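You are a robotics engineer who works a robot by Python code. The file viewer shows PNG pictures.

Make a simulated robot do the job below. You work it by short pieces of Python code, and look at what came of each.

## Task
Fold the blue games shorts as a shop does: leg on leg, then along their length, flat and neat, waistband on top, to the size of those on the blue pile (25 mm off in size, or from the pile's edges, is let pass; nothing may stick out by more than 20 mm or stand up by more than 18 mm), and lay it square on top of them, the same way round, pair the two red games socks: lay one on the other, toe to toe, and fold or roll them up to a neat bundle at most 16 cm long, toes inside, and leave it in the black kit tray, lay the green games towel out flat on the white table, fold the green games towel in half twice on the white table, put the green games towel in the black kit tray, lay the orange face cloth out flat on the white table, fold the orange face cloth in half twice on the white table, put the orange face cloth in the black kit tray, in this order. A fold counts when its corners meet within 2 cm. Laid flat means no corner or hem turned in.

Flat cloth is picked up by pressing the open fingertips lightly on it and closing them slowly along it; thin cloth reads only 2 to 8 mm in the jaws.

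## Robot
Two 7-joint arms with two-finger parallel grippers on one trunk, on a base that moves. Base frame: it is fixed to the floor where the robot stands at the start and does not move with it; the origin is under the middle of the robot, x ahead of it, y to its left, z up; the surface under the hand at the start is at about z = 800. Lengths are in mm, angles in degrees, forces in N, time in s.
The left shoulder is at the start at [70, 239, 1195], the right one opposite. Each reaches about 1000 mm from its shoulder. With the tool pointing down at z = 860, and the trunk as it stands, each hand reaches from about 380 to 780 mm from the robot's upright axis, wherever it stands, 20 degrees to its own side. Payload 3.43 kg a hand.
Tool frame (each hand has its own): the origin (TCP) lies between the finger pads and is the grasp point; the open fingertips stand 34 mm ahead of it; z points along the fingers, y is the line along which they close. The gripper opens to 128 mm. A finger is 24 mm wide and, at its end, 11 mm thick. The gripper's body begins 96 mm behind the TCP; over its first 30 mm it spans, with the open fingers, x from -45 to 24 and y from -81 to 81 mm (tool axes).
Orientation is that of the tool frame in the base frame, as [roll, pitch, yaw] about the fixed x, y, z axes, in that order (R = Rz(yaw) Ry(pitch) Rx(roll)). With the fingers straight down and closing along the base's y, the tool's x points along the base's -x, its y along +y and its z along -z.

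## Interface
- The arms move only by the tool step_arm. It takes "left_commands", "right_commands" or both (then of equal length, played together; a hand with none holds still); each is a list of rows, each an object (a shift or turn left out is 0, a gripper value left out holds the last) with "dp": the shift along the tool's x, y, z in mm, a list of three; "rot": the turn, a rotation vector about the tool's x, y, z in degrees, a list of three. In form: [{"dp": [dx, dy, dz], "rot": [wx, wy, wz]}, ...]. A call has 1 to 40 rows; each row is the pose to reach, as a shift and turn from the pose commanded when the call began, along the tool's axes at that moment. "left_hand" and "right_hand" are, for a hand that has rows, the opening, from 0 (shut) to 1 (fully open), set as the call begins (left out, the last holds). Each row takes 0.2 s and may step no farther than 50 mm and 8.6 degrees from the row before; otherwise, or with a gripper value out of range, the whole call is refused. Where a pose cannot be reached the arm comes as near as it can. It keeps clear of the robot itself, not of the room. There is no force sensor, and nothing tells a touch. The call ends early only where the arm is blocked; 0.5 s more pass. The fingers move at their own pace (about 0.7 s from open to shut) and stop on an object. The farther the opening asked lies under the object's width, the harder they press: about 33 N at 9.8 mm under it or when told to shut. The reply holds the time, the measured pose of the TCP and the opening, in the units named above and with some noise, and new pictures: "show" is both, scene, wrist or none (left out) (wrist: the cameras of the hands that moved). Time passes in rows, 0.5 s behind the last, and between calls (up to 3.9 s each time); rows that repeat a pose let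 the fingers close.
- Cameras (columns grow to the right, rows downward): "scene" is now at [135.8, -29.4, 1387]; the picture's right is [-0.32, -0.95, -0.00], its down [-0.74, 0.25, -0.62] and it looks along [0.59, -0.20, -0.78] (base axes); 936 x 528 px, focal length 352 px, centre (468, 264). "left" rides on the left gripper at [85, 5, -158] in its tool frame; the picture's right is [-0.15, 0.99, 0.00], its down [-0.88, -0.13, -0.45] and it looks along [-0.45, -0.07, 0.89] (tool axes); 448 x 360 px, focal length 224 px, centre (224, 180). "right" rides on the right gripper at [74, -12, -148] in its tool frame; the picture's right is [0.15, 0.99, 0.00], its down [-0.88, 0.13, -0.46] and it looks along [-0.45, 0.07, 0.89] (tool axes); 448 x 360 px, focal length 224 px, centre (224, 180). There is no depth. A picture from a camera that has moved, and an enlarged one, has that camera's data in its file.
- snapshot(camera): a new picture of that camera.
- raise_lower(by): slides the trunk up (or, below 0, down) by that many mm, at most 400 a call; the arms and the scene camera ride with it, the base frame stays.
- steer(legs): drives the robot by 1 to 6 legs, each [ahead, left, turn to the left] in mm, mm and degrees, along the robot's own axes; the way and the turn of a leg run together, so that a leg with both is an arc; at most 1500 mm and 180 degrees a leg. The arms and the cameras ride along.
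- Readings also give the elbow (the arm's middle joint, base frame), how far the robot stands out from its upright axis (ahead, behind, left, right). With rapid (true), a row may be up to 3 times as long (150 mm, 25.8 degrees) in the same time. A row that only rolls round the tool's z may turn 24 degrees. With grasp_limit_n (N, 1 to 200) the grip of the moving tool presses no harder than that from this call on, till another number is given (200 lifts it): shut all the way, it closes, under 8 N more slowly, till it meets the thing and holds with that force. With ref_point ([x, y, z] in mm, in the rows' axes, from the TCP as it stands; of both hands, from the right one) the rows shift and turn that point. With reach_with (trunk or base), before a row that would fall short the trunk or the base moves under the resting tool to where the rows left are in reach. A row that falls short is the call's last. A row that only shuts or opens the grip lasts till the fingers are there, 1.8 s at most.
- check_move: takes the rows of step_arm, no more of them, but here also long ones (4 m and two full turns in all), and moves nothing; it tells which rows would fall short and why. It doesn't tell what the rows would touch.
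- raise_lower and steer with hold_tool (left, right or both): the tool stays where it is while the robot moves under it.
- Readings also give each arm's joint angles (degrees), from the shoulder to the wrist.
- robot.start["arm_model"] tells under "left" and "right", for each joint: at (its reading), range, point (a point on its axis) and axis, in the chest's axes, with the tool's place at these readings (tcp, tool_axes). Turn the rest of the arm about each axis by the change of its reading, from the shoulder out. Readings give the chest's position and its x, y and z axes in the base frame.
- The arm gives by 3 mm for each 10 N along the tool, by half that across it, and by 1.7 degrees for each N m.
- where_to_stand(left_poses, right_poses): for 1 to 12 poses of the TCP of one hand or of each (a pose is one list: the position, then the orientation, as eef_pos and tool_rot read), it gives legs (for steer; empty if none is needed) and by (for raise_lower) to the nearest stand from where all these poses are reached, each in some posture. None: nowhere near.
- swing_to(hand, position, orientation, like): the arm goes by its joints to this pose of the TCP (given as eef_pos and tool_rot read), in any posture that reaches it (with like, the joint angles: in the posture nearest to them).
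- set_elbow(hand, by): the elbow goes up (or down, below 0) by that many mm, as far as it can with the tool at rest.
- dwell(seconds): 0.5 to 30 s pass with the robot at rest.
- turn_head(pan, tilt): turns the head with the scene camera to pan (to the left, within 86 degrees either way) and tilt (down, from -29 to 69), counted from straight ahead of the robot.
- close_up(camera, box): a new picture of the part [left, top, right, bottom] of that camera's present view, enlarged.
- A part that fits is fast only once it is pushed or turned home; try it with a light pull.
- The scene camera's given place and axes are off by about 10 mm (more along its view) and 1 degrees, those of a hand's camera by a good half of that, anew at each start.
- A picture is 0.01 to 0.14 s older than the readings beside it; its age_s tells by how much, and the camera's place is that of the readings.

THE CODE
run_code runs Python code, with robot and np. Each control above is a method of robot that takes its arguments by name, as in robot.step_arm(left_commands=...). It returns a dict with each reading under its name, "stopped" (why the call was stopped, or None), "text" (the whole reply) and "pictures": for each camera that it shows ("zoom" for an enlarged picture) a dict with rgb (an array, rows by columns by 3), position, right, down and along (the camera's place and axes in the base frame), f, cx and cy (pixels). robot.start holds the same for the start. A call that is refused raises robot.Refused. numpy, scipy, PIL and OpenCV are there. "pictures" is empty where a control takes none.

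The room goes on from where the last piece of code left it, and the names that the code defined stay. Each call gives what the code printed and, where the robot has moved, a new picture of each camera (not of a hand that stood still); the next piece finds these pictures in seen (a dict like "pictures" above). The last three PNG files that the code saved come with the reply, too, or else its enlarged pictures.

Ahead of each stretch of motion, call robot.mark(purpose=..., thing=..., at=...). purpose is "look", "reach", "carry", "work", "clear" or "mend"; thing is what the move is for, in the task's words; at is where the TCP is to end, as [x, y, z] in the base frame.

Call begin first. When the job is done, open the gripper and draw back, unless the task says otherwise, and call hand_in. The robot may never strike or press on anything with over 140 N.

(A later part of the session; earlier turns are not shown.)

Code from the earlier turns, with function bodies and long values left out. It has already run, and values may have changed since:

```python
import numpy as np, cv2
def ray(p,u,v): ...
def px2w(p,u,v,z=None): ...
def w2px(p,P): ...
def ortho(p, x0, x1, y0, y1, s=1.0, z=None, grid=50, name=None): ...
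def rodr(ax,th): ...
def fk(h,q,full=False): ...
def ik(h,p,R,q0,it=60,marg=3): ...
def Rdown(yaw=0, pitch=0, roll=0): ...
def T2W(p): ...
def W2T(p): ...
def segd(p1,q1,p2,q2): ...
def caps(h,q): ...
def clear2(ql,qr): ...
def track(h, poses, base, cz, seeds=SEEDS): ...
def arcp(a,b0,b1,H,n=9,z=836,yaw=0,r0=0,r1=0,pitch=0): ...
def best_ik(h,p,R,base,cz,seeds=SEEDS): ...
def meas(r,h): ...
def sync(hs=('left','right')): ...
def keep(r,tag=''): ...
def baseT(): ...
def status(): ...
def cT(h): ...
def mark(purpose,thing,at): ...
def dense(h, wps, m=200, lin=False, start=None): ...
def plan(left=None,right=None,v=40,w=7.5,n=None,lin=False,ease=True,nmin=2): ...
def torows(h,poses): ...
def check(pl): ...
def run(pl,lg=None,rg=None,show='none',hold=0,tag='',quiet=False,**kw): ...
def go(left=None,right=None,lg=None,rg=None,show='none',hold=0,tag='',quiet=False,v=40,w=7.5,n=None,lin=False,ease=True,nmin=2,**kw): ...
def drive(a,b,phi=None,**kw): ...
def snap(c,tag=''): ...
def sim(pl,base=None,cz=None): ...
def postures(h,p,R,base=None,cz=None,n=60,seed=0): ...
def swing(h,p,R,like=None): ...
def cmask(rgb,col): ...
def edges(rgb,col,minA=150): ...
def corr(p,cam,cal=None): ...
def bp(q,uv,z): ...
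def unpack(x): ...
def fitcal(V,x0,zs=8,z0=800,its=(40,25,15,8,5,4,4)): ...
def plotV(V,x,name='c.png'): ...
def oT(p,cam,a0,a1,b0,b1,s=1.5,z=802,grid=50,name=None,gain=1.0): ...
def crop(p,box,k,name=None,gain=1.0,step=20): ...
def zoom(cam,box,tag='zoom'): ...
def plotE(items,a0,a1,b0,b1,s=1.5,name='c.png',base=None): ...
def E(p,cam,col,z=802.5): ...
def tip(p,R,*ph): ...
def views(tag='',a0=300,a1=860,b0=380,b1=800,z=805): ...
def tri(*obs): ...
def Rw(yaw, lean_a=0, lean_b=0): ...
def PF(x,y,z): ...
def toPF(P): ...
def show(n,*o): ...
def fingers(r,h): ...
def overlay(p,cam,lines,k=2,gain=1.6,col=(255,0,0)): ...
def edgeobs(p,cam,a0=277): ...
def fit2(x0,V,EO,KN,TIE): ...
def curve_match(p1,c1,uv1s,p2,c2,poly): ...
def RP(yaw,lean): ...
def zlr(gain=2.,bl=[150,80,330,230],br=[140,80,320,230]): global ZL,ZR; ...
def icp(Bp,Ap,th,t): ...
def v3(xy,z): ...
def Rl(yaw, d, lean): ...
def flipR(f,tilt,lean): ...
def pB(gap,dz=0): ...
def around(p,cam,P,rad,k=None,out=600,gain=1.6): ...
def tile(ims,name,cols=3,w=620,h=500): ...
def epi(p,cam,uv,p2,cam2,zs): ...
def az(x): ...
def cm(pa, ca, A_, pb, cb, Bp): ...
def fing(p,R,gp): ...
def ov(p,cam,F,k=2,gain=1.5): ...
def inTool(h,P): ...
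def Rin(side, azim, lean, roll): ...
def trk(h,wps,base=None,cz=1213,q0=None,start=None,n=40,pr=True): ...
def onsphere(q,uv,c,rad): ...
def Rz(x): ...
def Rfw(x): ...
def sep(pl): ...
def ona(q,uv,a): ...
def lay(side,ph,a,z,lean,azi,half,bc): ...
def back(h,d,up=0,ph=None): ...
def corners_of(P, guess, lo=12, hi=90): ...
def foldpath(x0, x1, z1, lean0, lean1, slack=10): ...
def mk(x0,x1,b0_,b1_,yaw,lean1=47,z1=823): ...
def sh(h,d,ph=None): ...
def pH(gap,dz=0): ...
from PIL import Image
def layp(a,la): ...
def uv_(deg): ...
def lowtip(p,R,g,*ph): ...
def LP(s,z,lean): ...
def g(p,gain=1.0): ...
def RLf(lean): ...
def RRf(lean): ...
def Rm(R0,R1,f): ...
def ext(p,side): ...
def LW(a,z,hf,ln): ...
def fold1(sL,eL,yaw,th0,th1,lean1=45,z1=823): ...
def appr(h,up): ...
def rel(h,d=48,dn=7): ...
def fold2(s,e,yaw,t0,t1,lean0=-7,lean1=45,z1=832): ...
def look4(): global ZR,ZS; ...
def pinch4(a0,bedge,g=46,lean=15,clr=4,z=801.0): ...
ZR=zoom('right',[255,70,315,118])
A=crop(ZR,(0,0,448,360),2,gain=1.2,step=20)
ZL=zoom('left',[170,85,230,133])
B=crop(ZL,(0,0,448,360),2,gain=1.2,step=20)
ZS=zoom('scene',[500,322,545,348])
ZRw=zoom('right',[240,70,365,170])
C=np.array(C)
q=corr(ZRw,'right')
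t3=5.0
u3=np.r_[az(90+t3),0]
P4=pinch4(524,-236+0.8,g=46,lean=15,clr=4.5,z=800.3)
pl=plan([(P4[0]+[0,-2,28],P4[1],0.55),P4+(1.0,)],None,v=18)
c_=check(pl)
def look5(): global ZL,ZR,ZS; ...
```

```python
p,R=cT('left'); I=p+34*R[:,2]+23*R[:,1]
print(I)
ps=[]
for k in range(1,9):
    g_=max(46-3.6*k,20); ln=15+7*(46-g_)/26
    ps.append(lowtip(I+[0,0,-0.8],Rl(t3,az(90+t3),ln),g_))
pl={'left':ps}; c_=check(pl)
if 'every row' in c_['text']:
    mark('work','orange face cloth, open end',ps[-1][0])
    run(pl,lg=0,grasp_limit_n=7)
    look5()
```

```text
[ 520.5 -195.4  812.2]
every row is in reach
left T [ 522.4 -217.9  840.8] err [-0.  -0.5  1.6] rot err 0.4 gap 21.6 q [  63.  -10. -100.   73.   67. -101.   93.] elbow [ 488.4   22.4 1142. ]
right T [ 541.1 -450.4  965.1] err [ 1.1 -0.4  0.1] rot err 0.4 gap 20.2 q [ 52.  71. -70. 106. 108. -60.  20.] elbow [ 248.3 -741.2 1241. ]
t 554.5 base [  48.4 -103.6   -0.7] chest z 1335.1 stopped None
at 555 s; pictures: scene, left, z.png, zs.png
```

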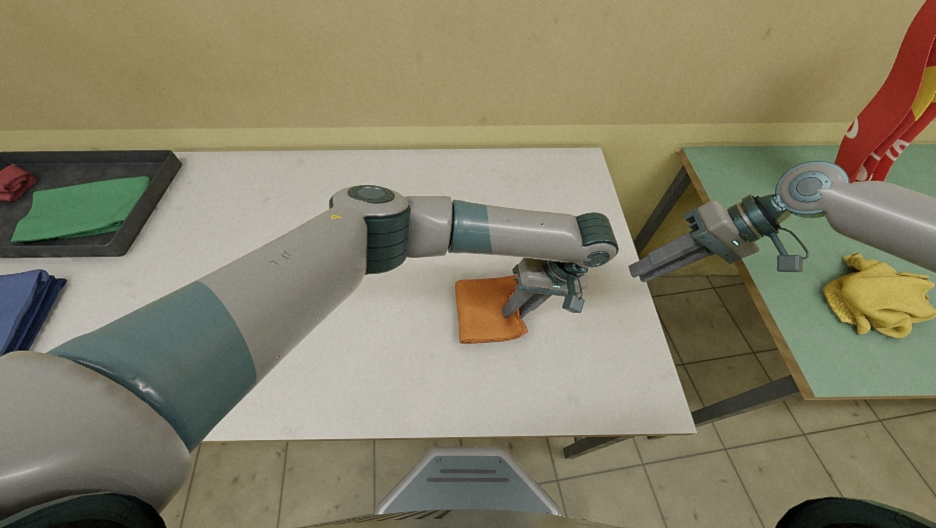

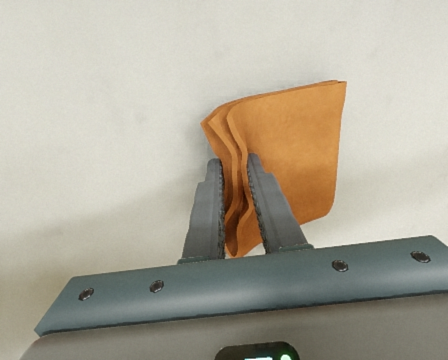

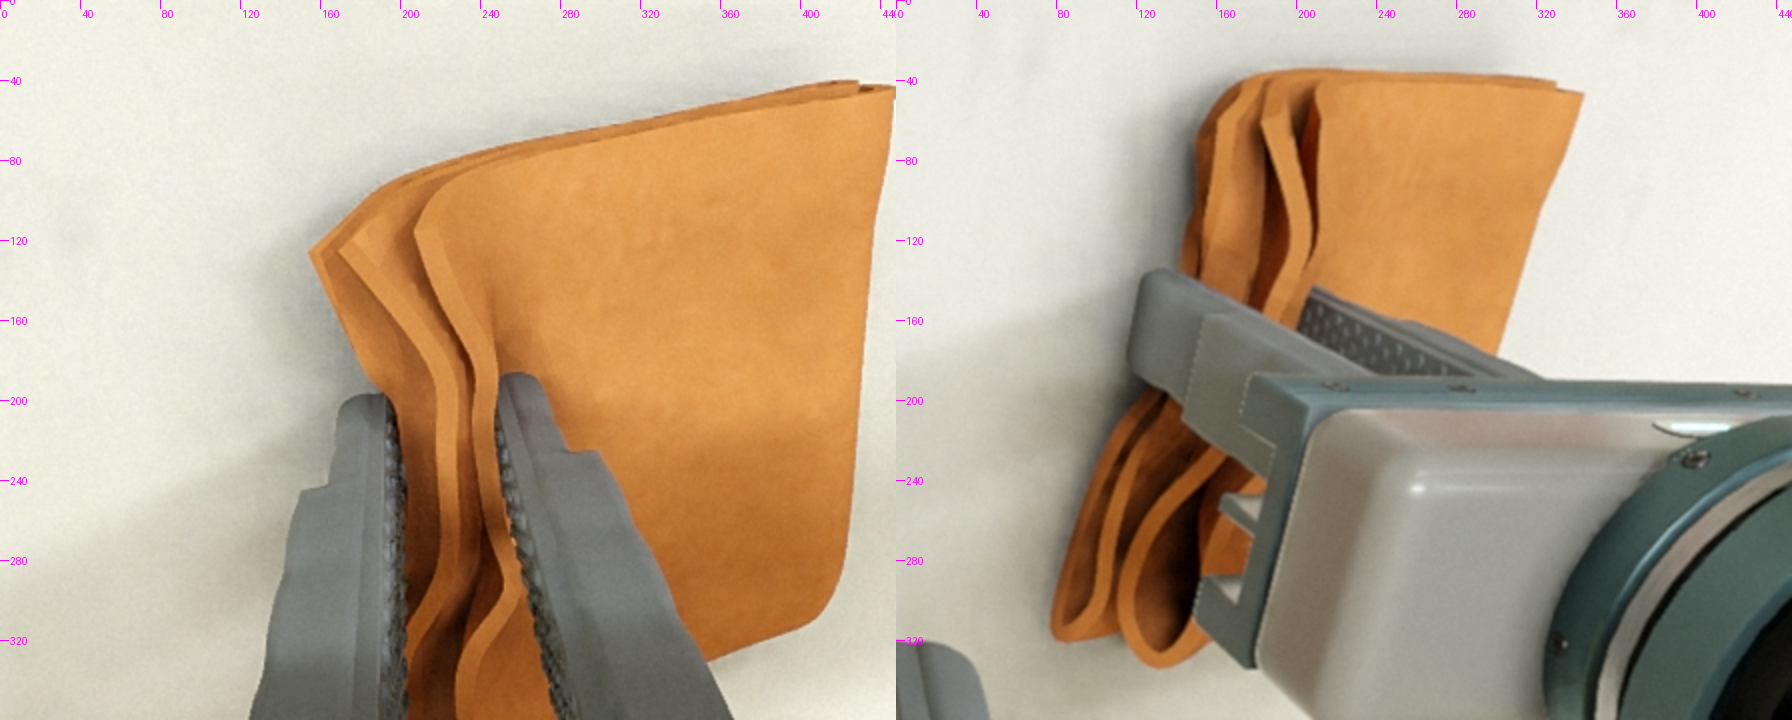

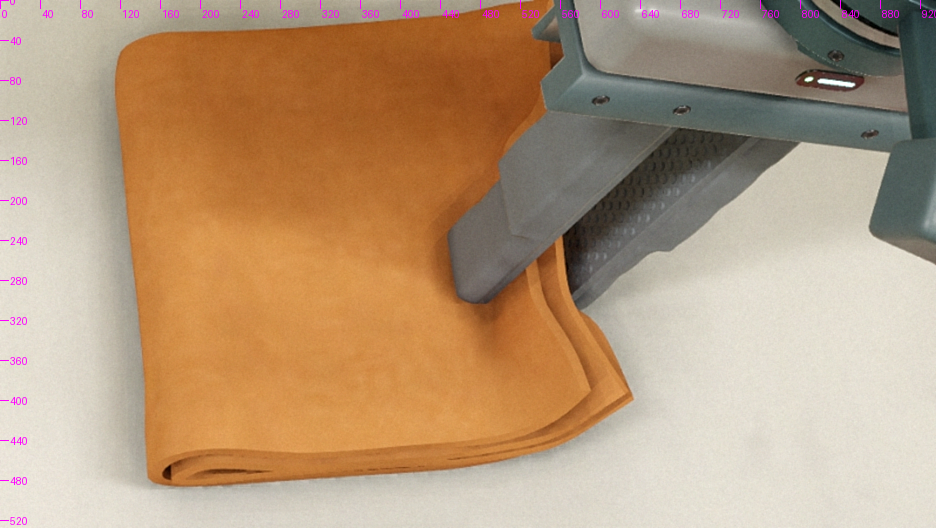

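```python
p,R=cT('left'); T0=p+34*R[:,2]
def Rc(ln,t=t3): return Rl(t,az(90+t),ln)
wp=[tip(T0+[0,0,22]+4*u3,Rc(21),0.16),tip(T0+[0,0,75]+40*u3,Rc(15),0.45),tip(T0+[0,0,130]+95*u3,Rc(9,4),0.75),tip(T0+[5,0,185]+130*u3,Rc(6,3),1.0)]
pl=plan(wp,None,v=20); print(len(pl['left'])); c_=check(pl)
if 'every row' in c_['text']:
    mark('carry','orange face cloth to the black kit tray',wp[-1][0])
    run(pl,lg=0,grasp_limit_n=15)
    ZL=zoom('left',[110,60,360,270]); A=crop(ZL,(0,0,448,360),2,gain=1.3,step=40)
    PR=snap('right'); B=crop(PR,(0,0,448,360),2,gain=1.3,step=40)
    Image.fromarray(np.hstack([A,B])).save('z.png')
    ZS=zoom('scene',[390,200,560,310]); crop(ZS,(0,0,936,528),1,'zs.png',gain=1.3,step=40)
```

```text
16
every row is in reach
left T [ 515.6  -79.5 1027.6] err [ 0.4 -0.8  1.1] rot err 0.1 gap 15.1 q [  78.   19.  -88.  117.   80. -100.  102.] elbow [ 530.3  235.  1247. ]
right T [ 541.3 -450.4  965. ] err [ 1.3 -0.4 -0. ] rot err 0.4 gap 20.2 q [ 52.  71. -70. 106. 109. -60.  20.] elbow [ 247.4 -741.6 1240. ]
t 558.4 base [  48.4 -103.7   -0.7] chest z 1334.1 stopped None
at 559 s; pictures: scene, left, z.png, zs.png
```

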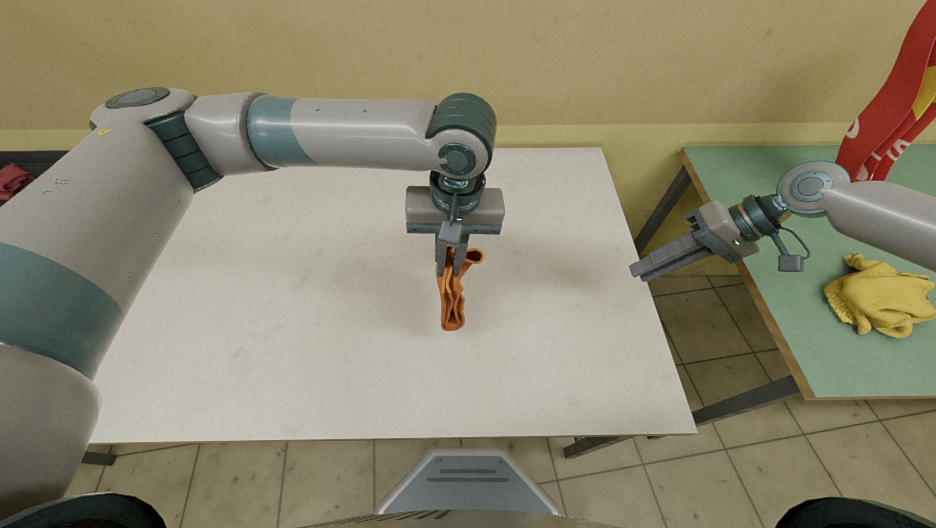

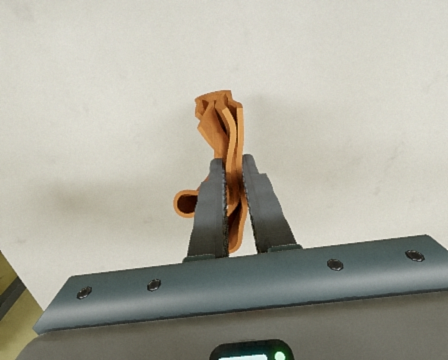

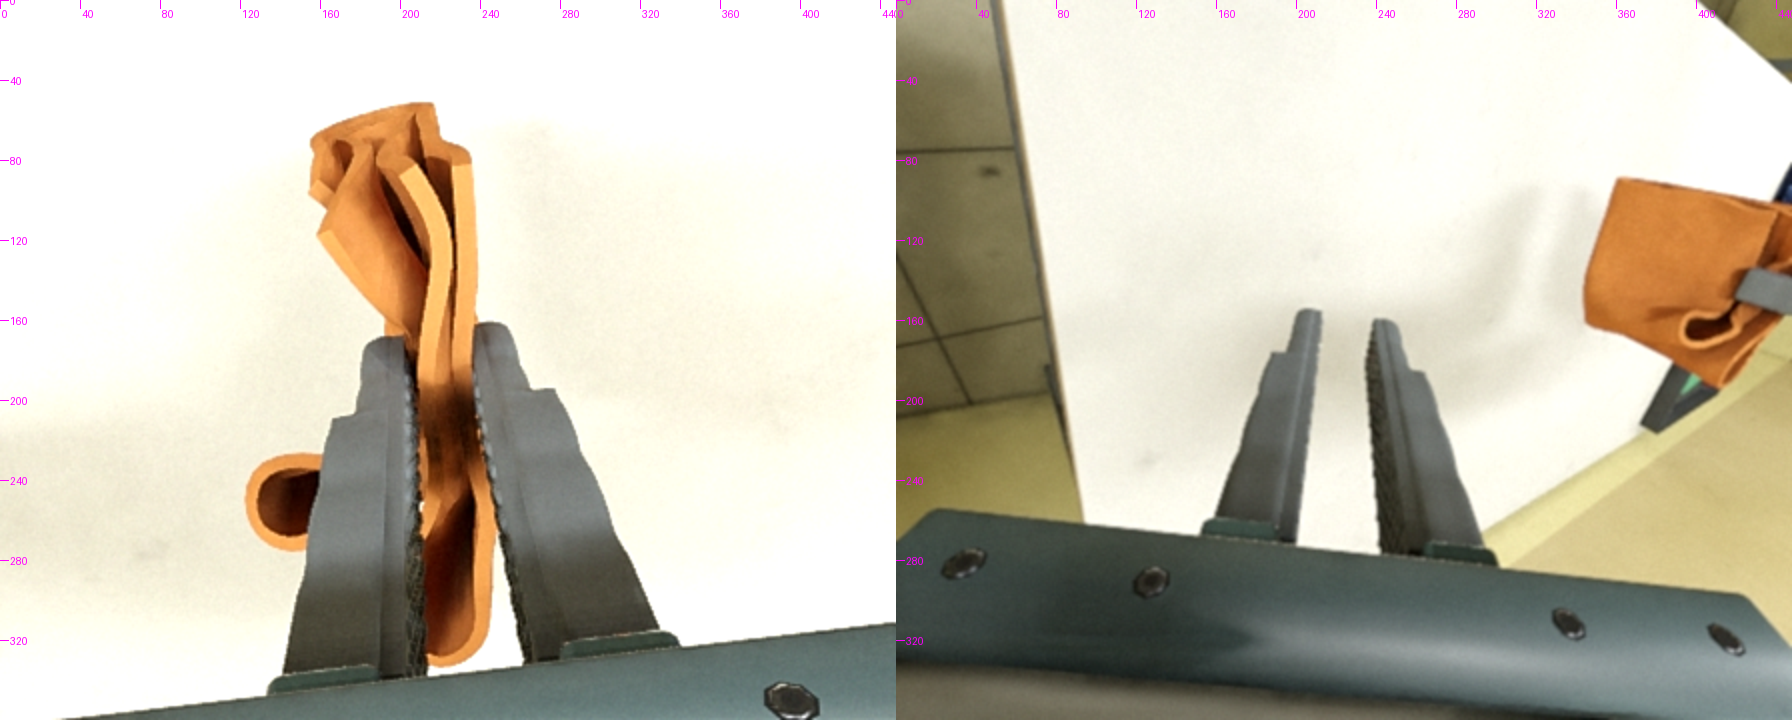

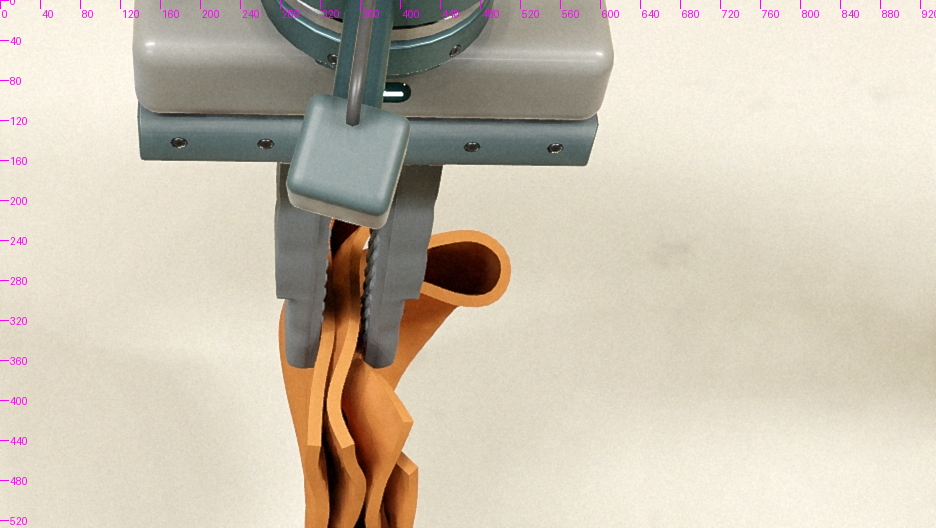

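```python
ZR=zoom('right',[325,75,448,205]); crop(ZR,(0,0,ZR['rgb'].shape[1],ZR['rgb'].shape[0]),3,'z.png',gain=1.3,step=40)
ZS=zoom('scene',[380,240,540,335]); crop(ZS,(0,0,936,528),2,'zs.png',gain=1.3,step=40)
```

```text
at 559 s; pictures: z.png, zs.png
```

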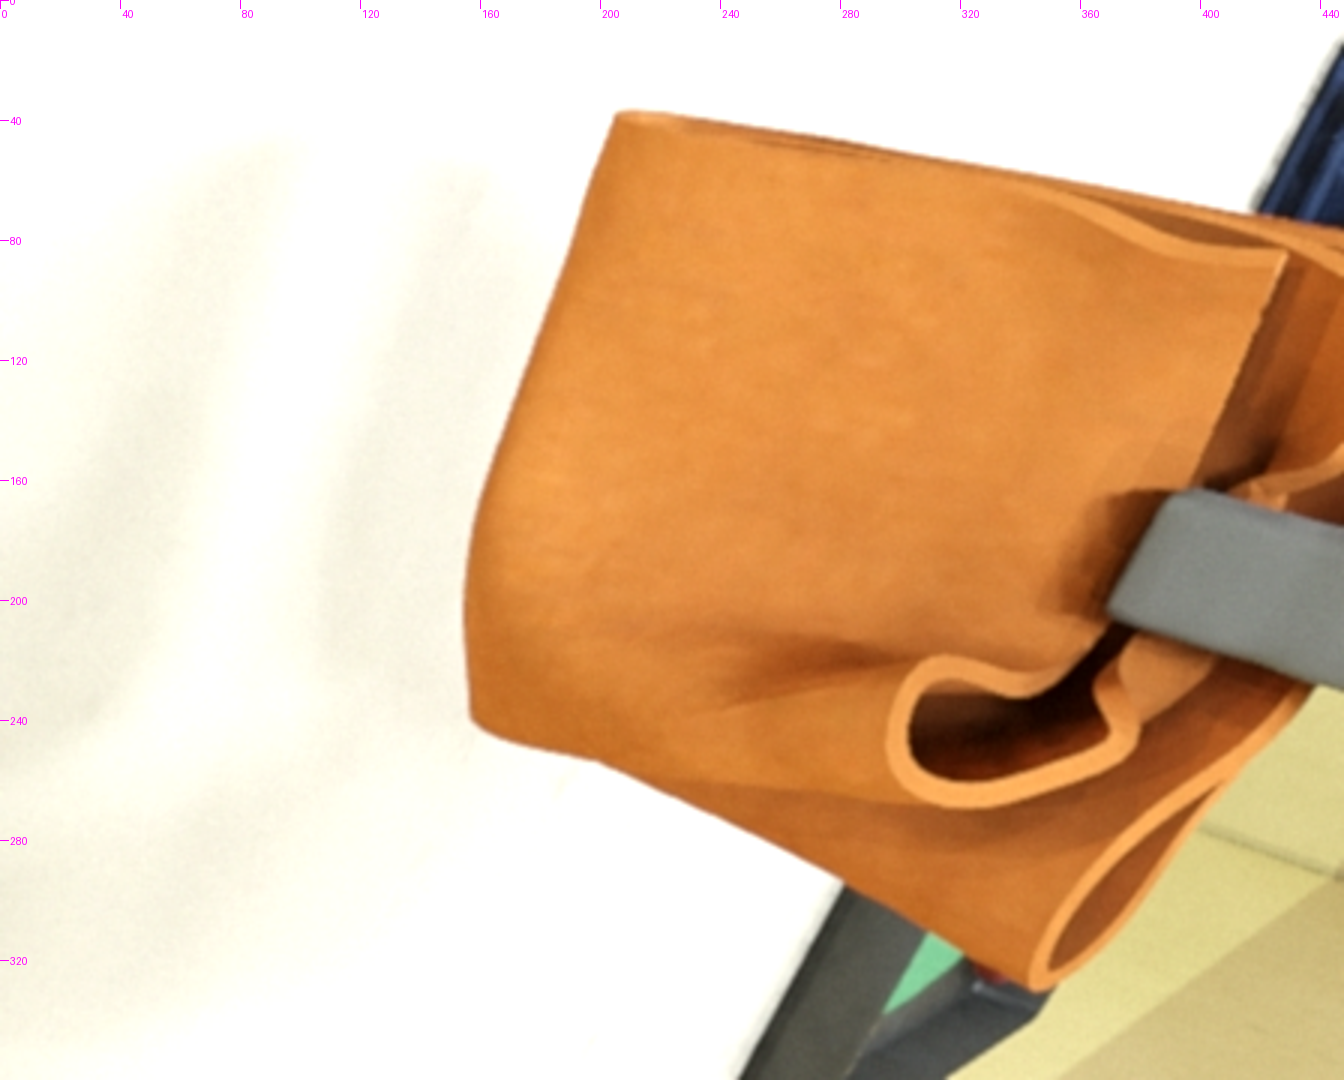

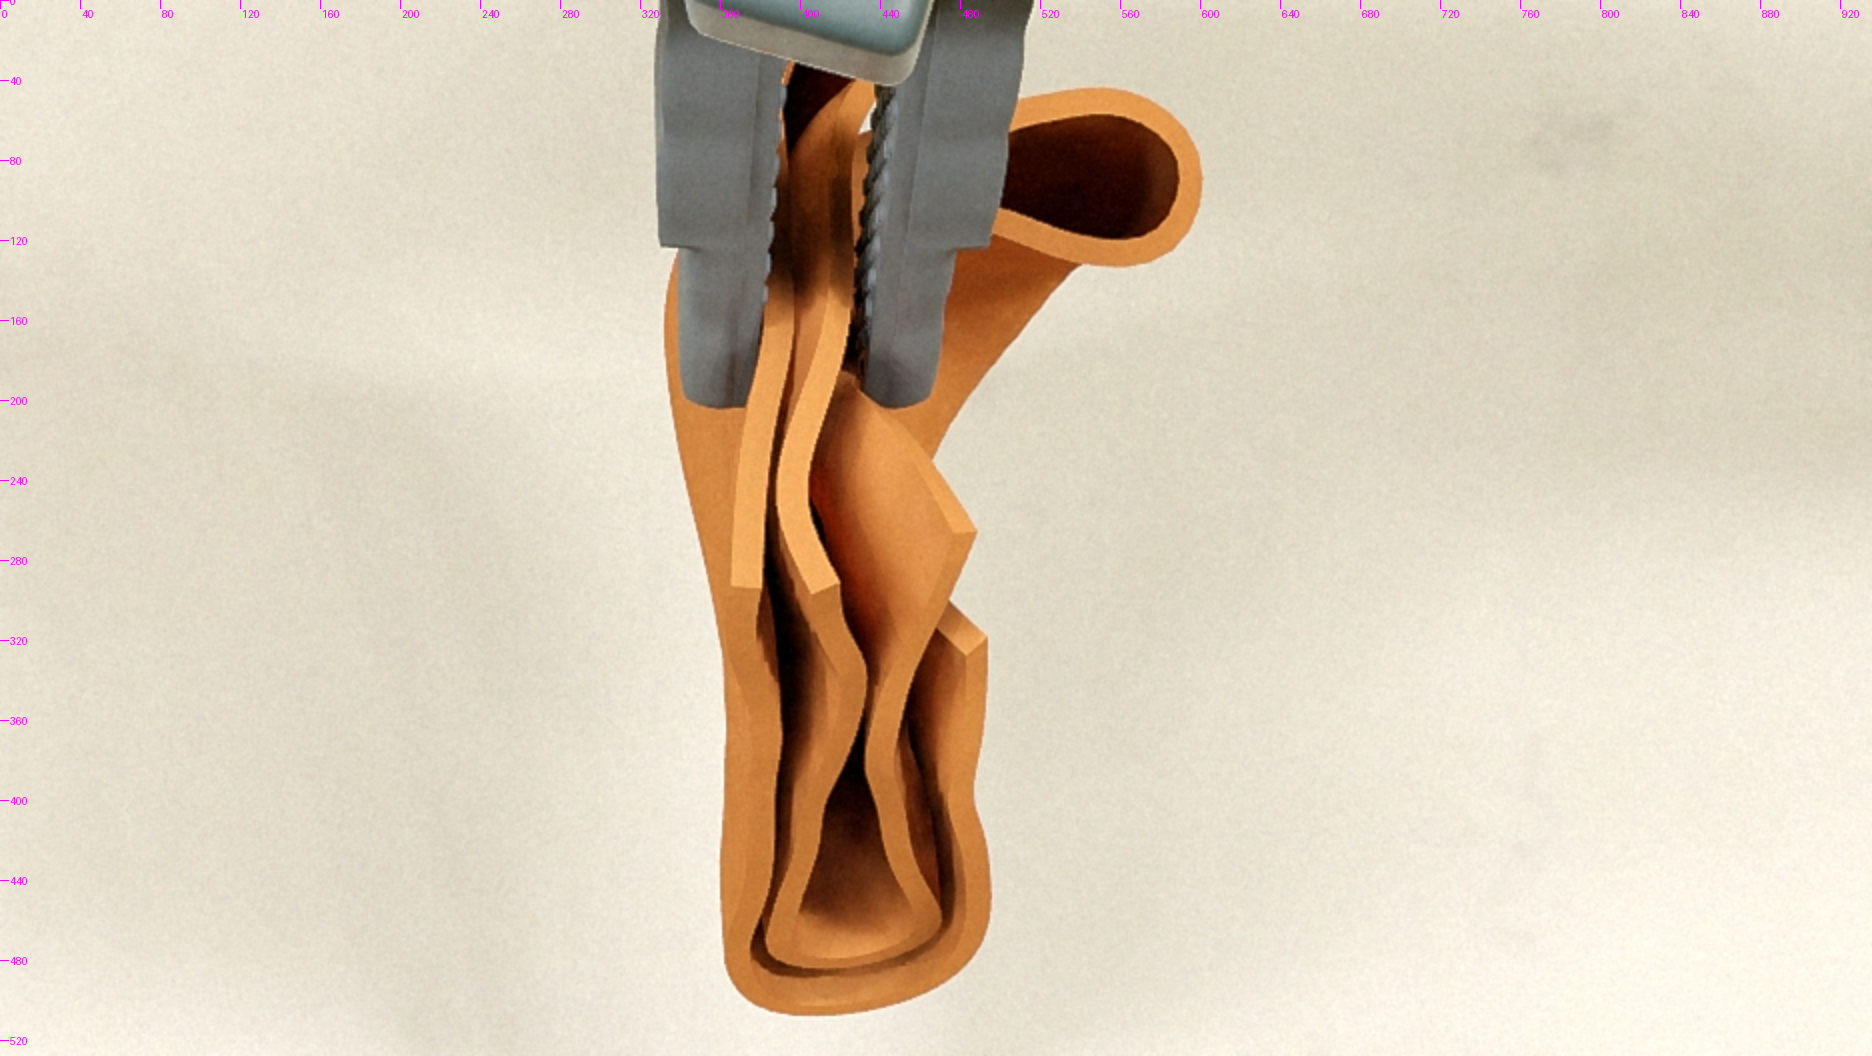

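```python
print('hinge near bottom',tri((ZS,'scene',(420,506)),(ZR,'right',(206,38))))
print('L1 corner',tri((ZS,'scene',(488,322)),(ZR,'right',(428,84))))
p,R=cT('left'); print('tips',p+34*R[:,2])
mark('carry','orange face cloth to the black kit tray',[765,1188,1000])
drive(50,690,0)
S=snap('scene')
ZS=zoom('scene',[380,240,540,335]); crop(ZS,(0,0,936,528),1,'zs.png',gain=1.3,step=40)
ZT=zoom('scene',[205,135,475,287]); crop(ZT,(0,0,936,528),1,'zt.png',gain=1.6,step=40)
oT(ZT,'scene',660,1050,900,1260,s=2.5,z=806,grid=50,name='o.png',gain=1.8)
```

```text
hinge near bottom (array([459.6, -77.5, 864.9]), np.float64(0.3511851386046638))
L1 corner (array([ 464. , -102.6,  991.5]), np.float64(0.9944450954714364))
tips [515.  -75.2 992.7]
left T [ 519.1  711.9 1027.6] err [0. 0. 0.] rot err 0.0 gap 14.9 q [  78.   19.  -88.  117.   80. -100.  102.] elbow [ 530.8 1027.3 1247. ]
right T [548.  341.2 964.5] err [0. 0. 0.] rot err 0.0 gap 20.2 q [ 52.  71. -70. 106. 109. -60.  20.] elbow [ 257.7   48.4 1240. ]
t 563.2 base [ 53.7 686.1   0. ] chest z 1334.1 stopped None
at 564 s; pictures: scene, right, left, zs.png, zt.png, o.png
```

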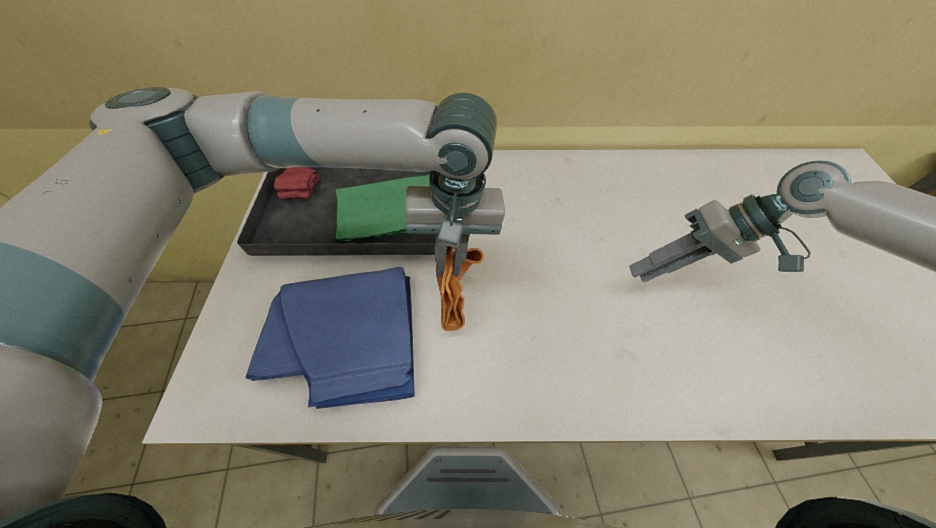

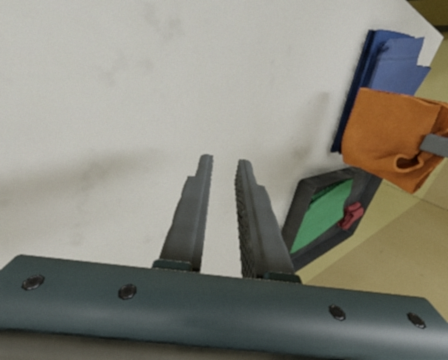

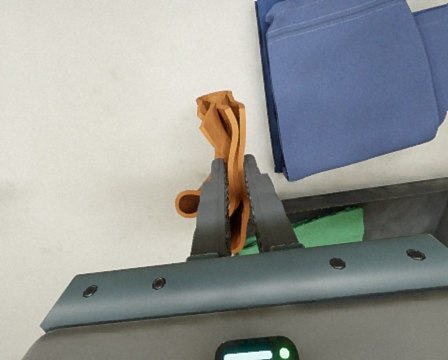

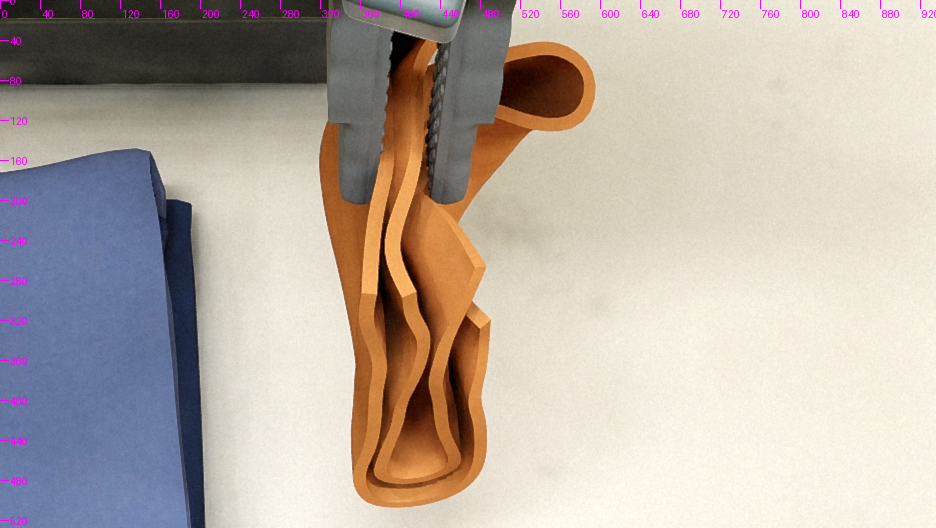

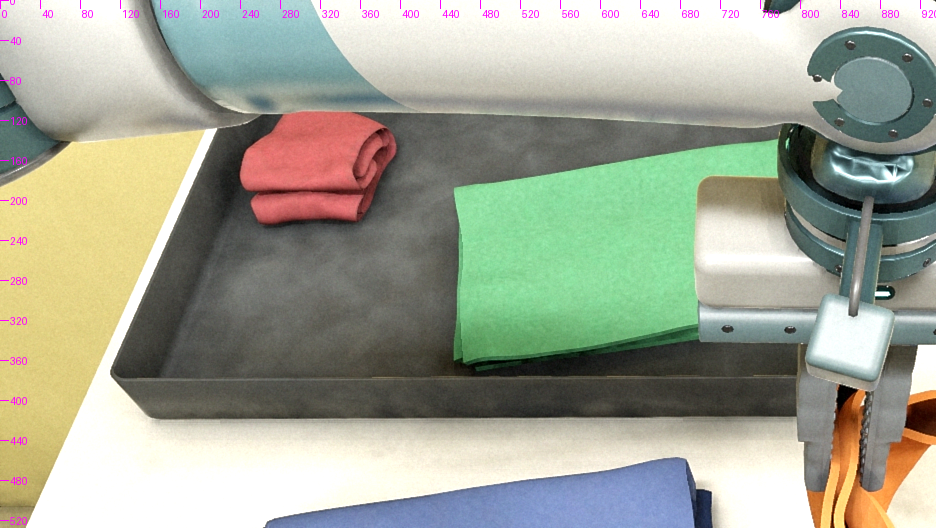

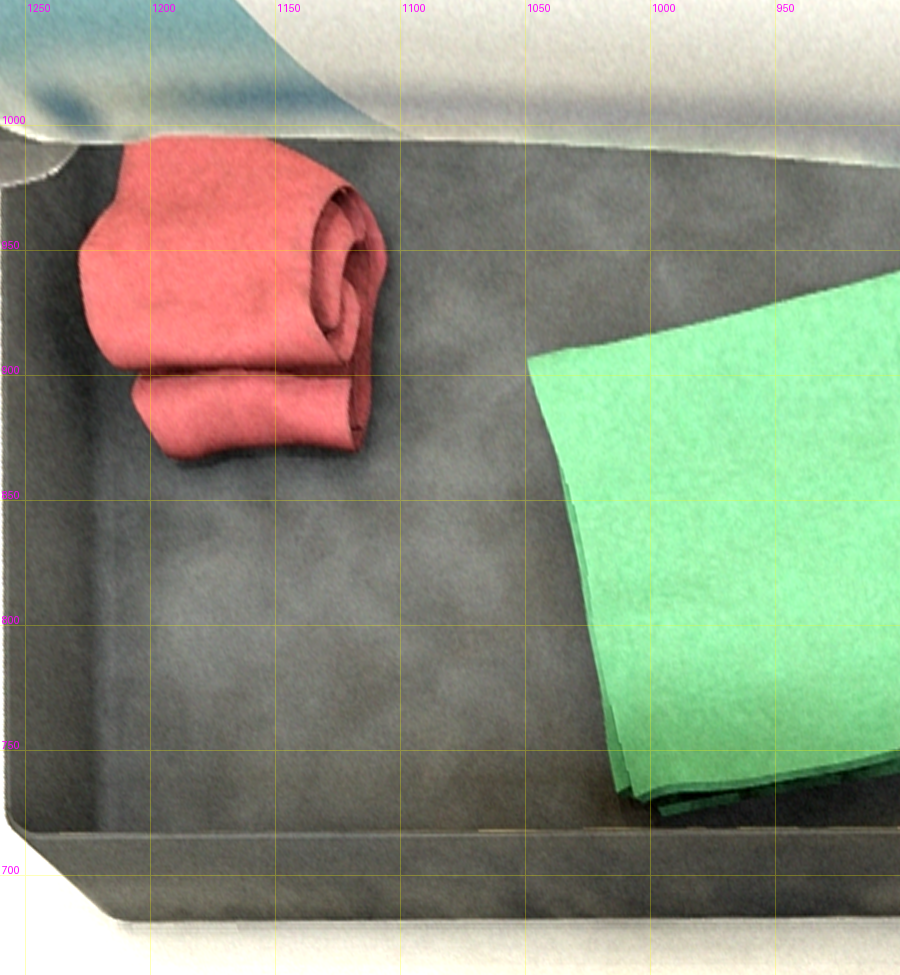

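```python
p,R=cT('left'); T0=p+34*R[:,2]
H=np.array([759,1190,985.])
wp=[tip([590,800,1022],Rc(5,2.8),0.25),tip([715,1020,1028],Rc(5,1.2),0.66),tip(H,Rc(6,0),1.0)]
pl=plan(wp,None,v=36); print(len(pl['left'])); c_=check(pl)
def lay(b_t,z_t,a=759,t=0):
    return [tip([a,b_t+1,z_t+14],Rc(6,t),0.22),tip([a,b_t-8,z_t-3],Rc(8,t),0.34),tip([a,b_t-24,z_t-12],Rc(12,t),0.45),tip([a,b_t-43,z_t-26],Rc(18,t),0.58),tip([a,b_t-68,z_t-50],Rc(26,t),0.76),tip([a,b_t-90,z_t-76],Rc(33,t),0.92),tip([a,b_t-99,z_t-89],Rc(36,t),1.0)]
e,qs=trk('left',wp,cz=1334,pr=False); e2,qs2=trk('left',lay(1189,933),cz=1334,start=wp[-1][:2],q0=qs[-1])
if 'every row' in c_['text']:
    mark('carry','orange face cloth to the black kit tray',wp[-1][0])
    run(pl,hold=1)
    PL=snap('left'); crop(PL,(0,0,448,360),3,'z.png',gain=1.4,step=40)
    ZS=zoom('scene',[170,130,400,260]); crop(ZS,(0,0,936,528),1,'zs.png',gain=1.5,step=40)
```

```text
21
every row is in reach
left err 0.4 n 41
[[  80.   48.  -85.   64.   79.  -87.   16.]
 [  78.   47.  -85.   63.   79.  -85.   16.]
 [  77.   47.  -86.   62.   78.  -83.   16.]
 [  76.   45.  -87.   63.   76.  -83.   20.]
 [  76.   43.  -90.   66.   71.  -84.   26.]
 [  75.   40.  -92.   67.   66.  -85.   32.]
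 [  74.   36.  -95.   67.   62.  -87.   37.]
 [  73.   31.  -98.   65.   59.  -89.   40.]
 [  71.   26. -100.   61.   56.  -90.   43.]]
left T [ 758.5 1188.  1018.3] err [-0.5  1.5 -0.5] rot err 0.4 gap 15.1 q [ 80.  50. -85.  66.  79. -87.  17.] elbow [ 422.2 1228.5 1285. ]
right T [548.2 343.1 965.3] err [0.1 1.9 0.8] rot err 0.1 gap 20.2 q [ 52.  71. -70. 106. 109. -61.  20.] elbow [ 256.8   48.  1240. ]
t 572.2 base [ 53.7 686.1   0. ] chest z 1333.6 stopped None
at 573 s; pictures: scene, left, z.png, zs.png
```

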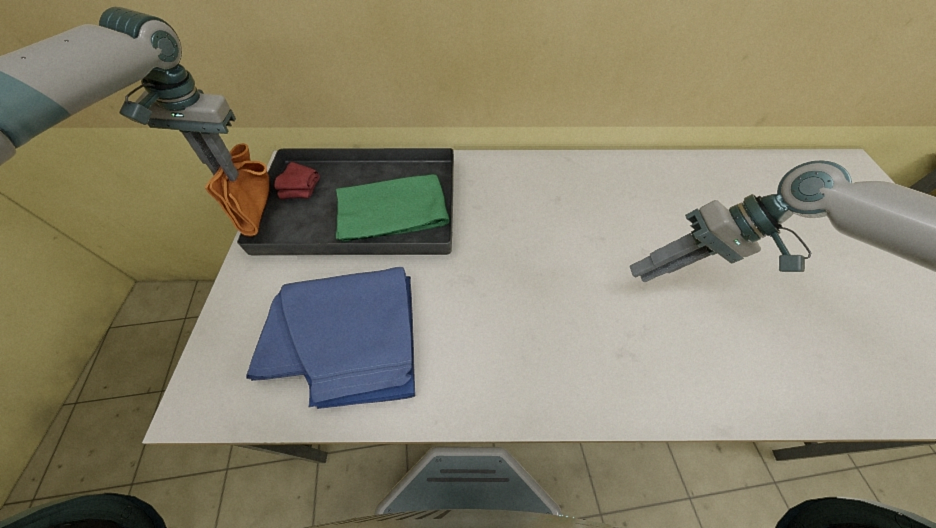

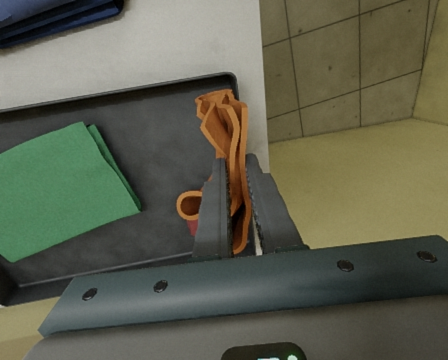

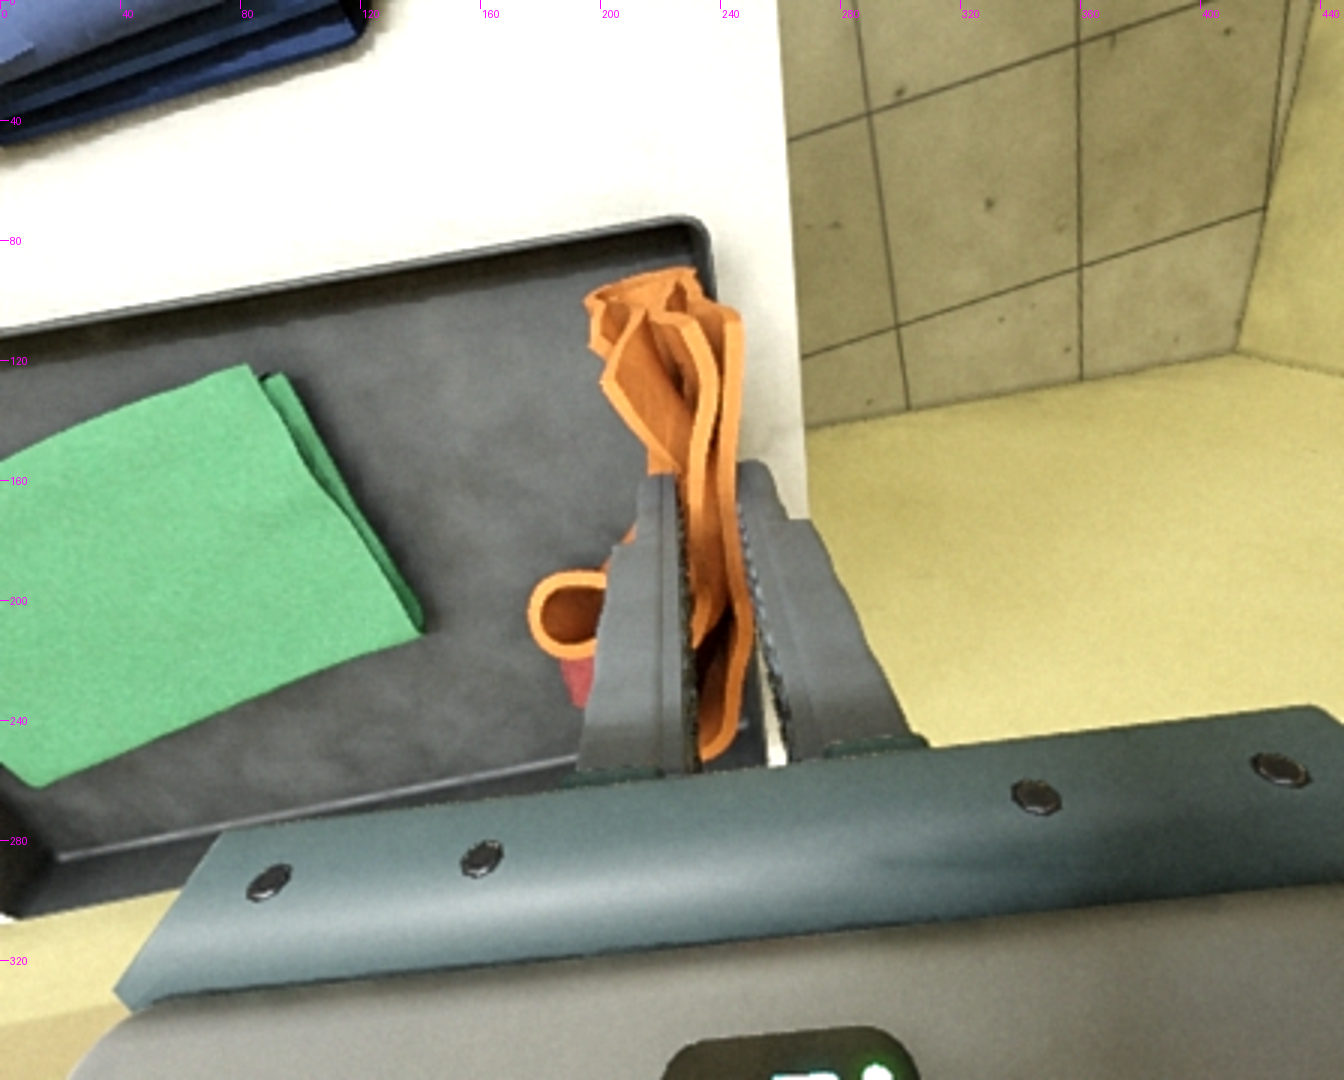

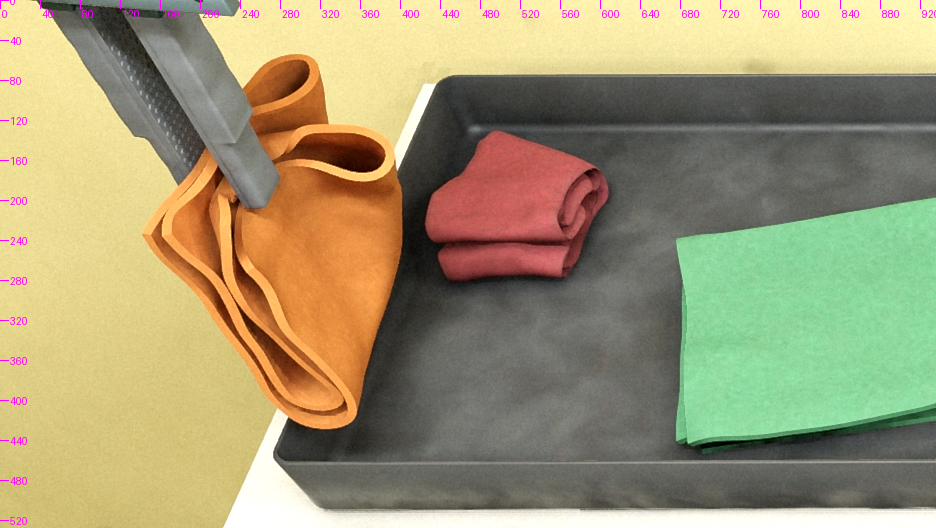

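```python
print('hinge near',tri((PL,'left',(213,91)),(ZS,'scene',(325,427))))
print('tray corner rim',tri((PL,'left',(233,73)),(ZS,'scene',(275,457))))
qL=corr(PL,'left'); qS=corr(ZS,'scene')
for uv in((20,107),(120,89),(220,73),(238,90)): print('rim',uv,bp(qL,uv,848).round(1))
print('towel far corner',tri((PL,'left',(141,210)),(ZS,'scene',(677,240))))
print('towel near corner L4',tri((PL,'left',(82,121)),(ZS,'scene',(688,441))))
print('towel near corner L1/2',tri((PL,'left',(95,125)),(ZS,'scene',(677,440))))
print('L12 loop',tri((PL,'left',(177,204)),(ZS,'scene',(394,157))))
print('L34 loop',tri((PL,'left',(238,251)),(ZS,'scene',(305,57))))
print('socks near',bp(qS,(460,280),808).round(),bp(qS,(565,277),808).round())
ZT=zoom('left',[55,100,125,156]); crop(ZT,(0,0,448,360),2,'z.png',gain=1.6,step=40)
ZT2=zoom('scene',[325,225,370,250]); crop(ZT2,(0,0,936,528),1,'zs.png',gain=1.8,step=40)
```

```text
hinge near (array([ 700.4, 1188.9,  861. ]), np.float64(0.5392364888362782))
tray corner rim (array([ 684.6, 1217.7,  852.4]), np.float64(0.8145584694430947))
rim (20, 107) [683.1 943.2 848. ]
rim (120, 89) [ 681.2 1071.1  848. ]
rim (220, 73) [ 681.6 1201.9  848. ]
rim (238, 90) [ 705.8 1223.   848. ]
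towel far corner (array([ 875. , 1034.2,  832.9]), np.float64(1.7428153411996046))
towel near corner L4 (array([715.8, 997.1, 825.9]), np.float64(1.5001617853870983))
towel near corner L1/2 (array([ 725. , 1008.3,  815.9]), np.float64(0.7646007242982567))
L12 loop (array([ 794.2, 1127.3,  973.1]), np.float64(2.516630948529946))
L34 loop (array([ 848.4, 1181.1,  996.8]), np.float64(1.340939382713256))
socks near [ 865. 1183.  808.] [ 868. 1114.  808.]
at 573 s; pictures: z.png, zs.png
```

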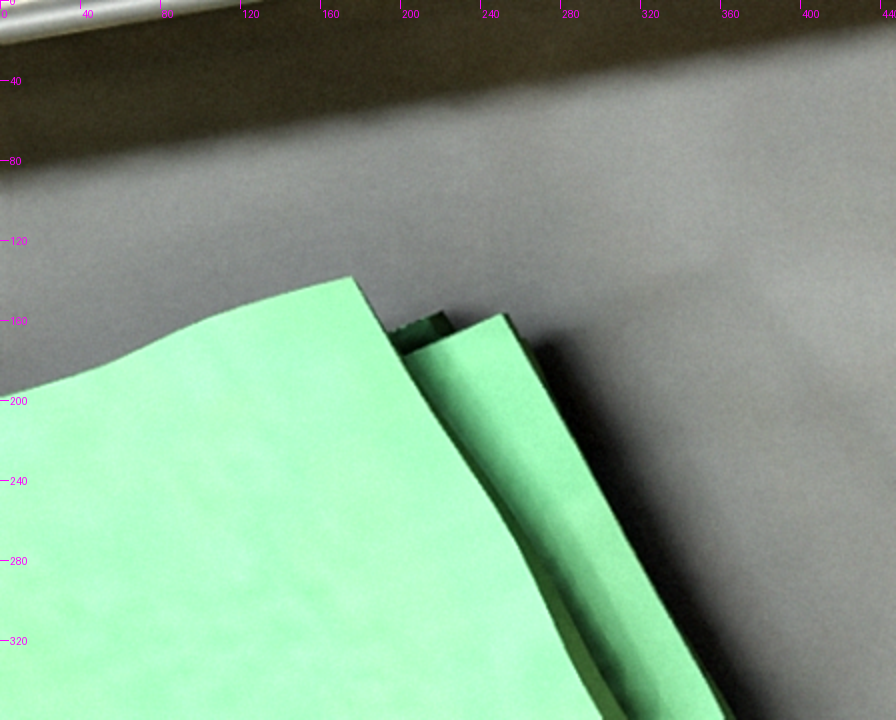

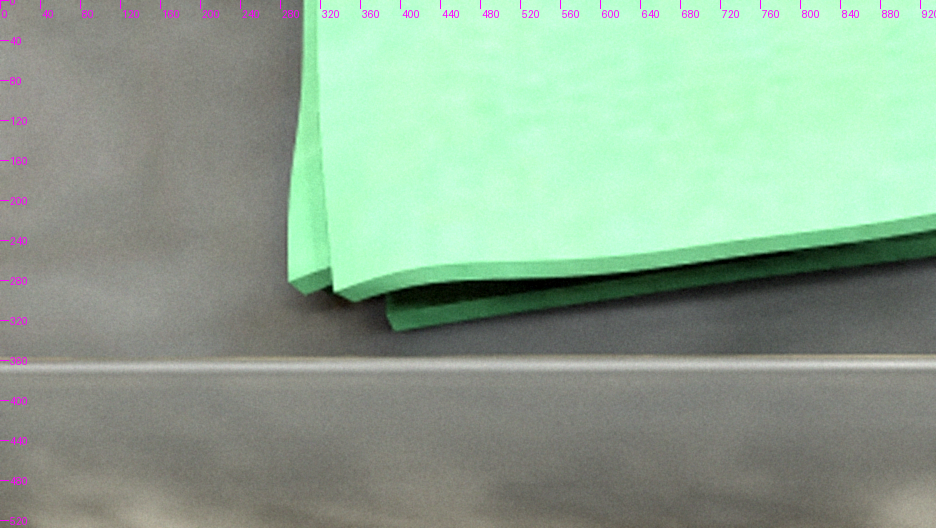

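```python
def LP(da,x,z,ln,ro,*ph): return tip([759+da,1188.5-x,z],Rw(0,-ro,ln),*ph)
st1=[LP(22,0,966,6,8,0.3),LP(32,3,948,7,12,0.52),LP(33,18,932,10,12,0.74),LP(33,38,912,15,12,1.0)]
st2=[LP(33,64,882,24,11,0.55),LP(28,84,856,31,8,1.0)]
st3=[LP(12,96,841,36,3,0.6),LP(0,104,833,38,0,1.0)]
r=robot.check_move(left_commands=torows('left',[w[:2] for w in st1+st2+st3])); print(r['text'])
def look6(box=[215,140,365,245]):
    global ZL,ZS,PL
    ZL=zoom('left',[110,50,370,270]); crop(ZL,(0,0,448,360),3,'z.png',gain=1.4,step=40)
    ZS=zoom('scene',box); crop(ZS,(0,0,936,528),2,'zs.png',gain=1.5,step=40)
if 'every row' in r['text']:
    mark('carry','orange face cloth into the black kit tray',st3[-1][0])
    go(st1,None,v=13)
    look6()
```

```text
every row is in reach
left T [ 799.2 1143.6  944.1] err [ 0.1  1.7 -0. ] rot err 0.4 gap 14.9 q [ 77.  26. -89.  30.  75. -91.   7.] elbow [ 513.7 1077.7 1245. ]
right T [548.  342.7 965.2] err [-0.   1.5  0.7] rot err 0.1 gap 20.2 q [ 52.  71. -70. 106. 109. -60.  20.] elbow [ 256.8   48.  1240. ]
t 576.1 base [ 53.7 686.1   0. ] chest z 1333.6 stopped None
at 576 s; pictures: scene, left, z.png, zs.png
```

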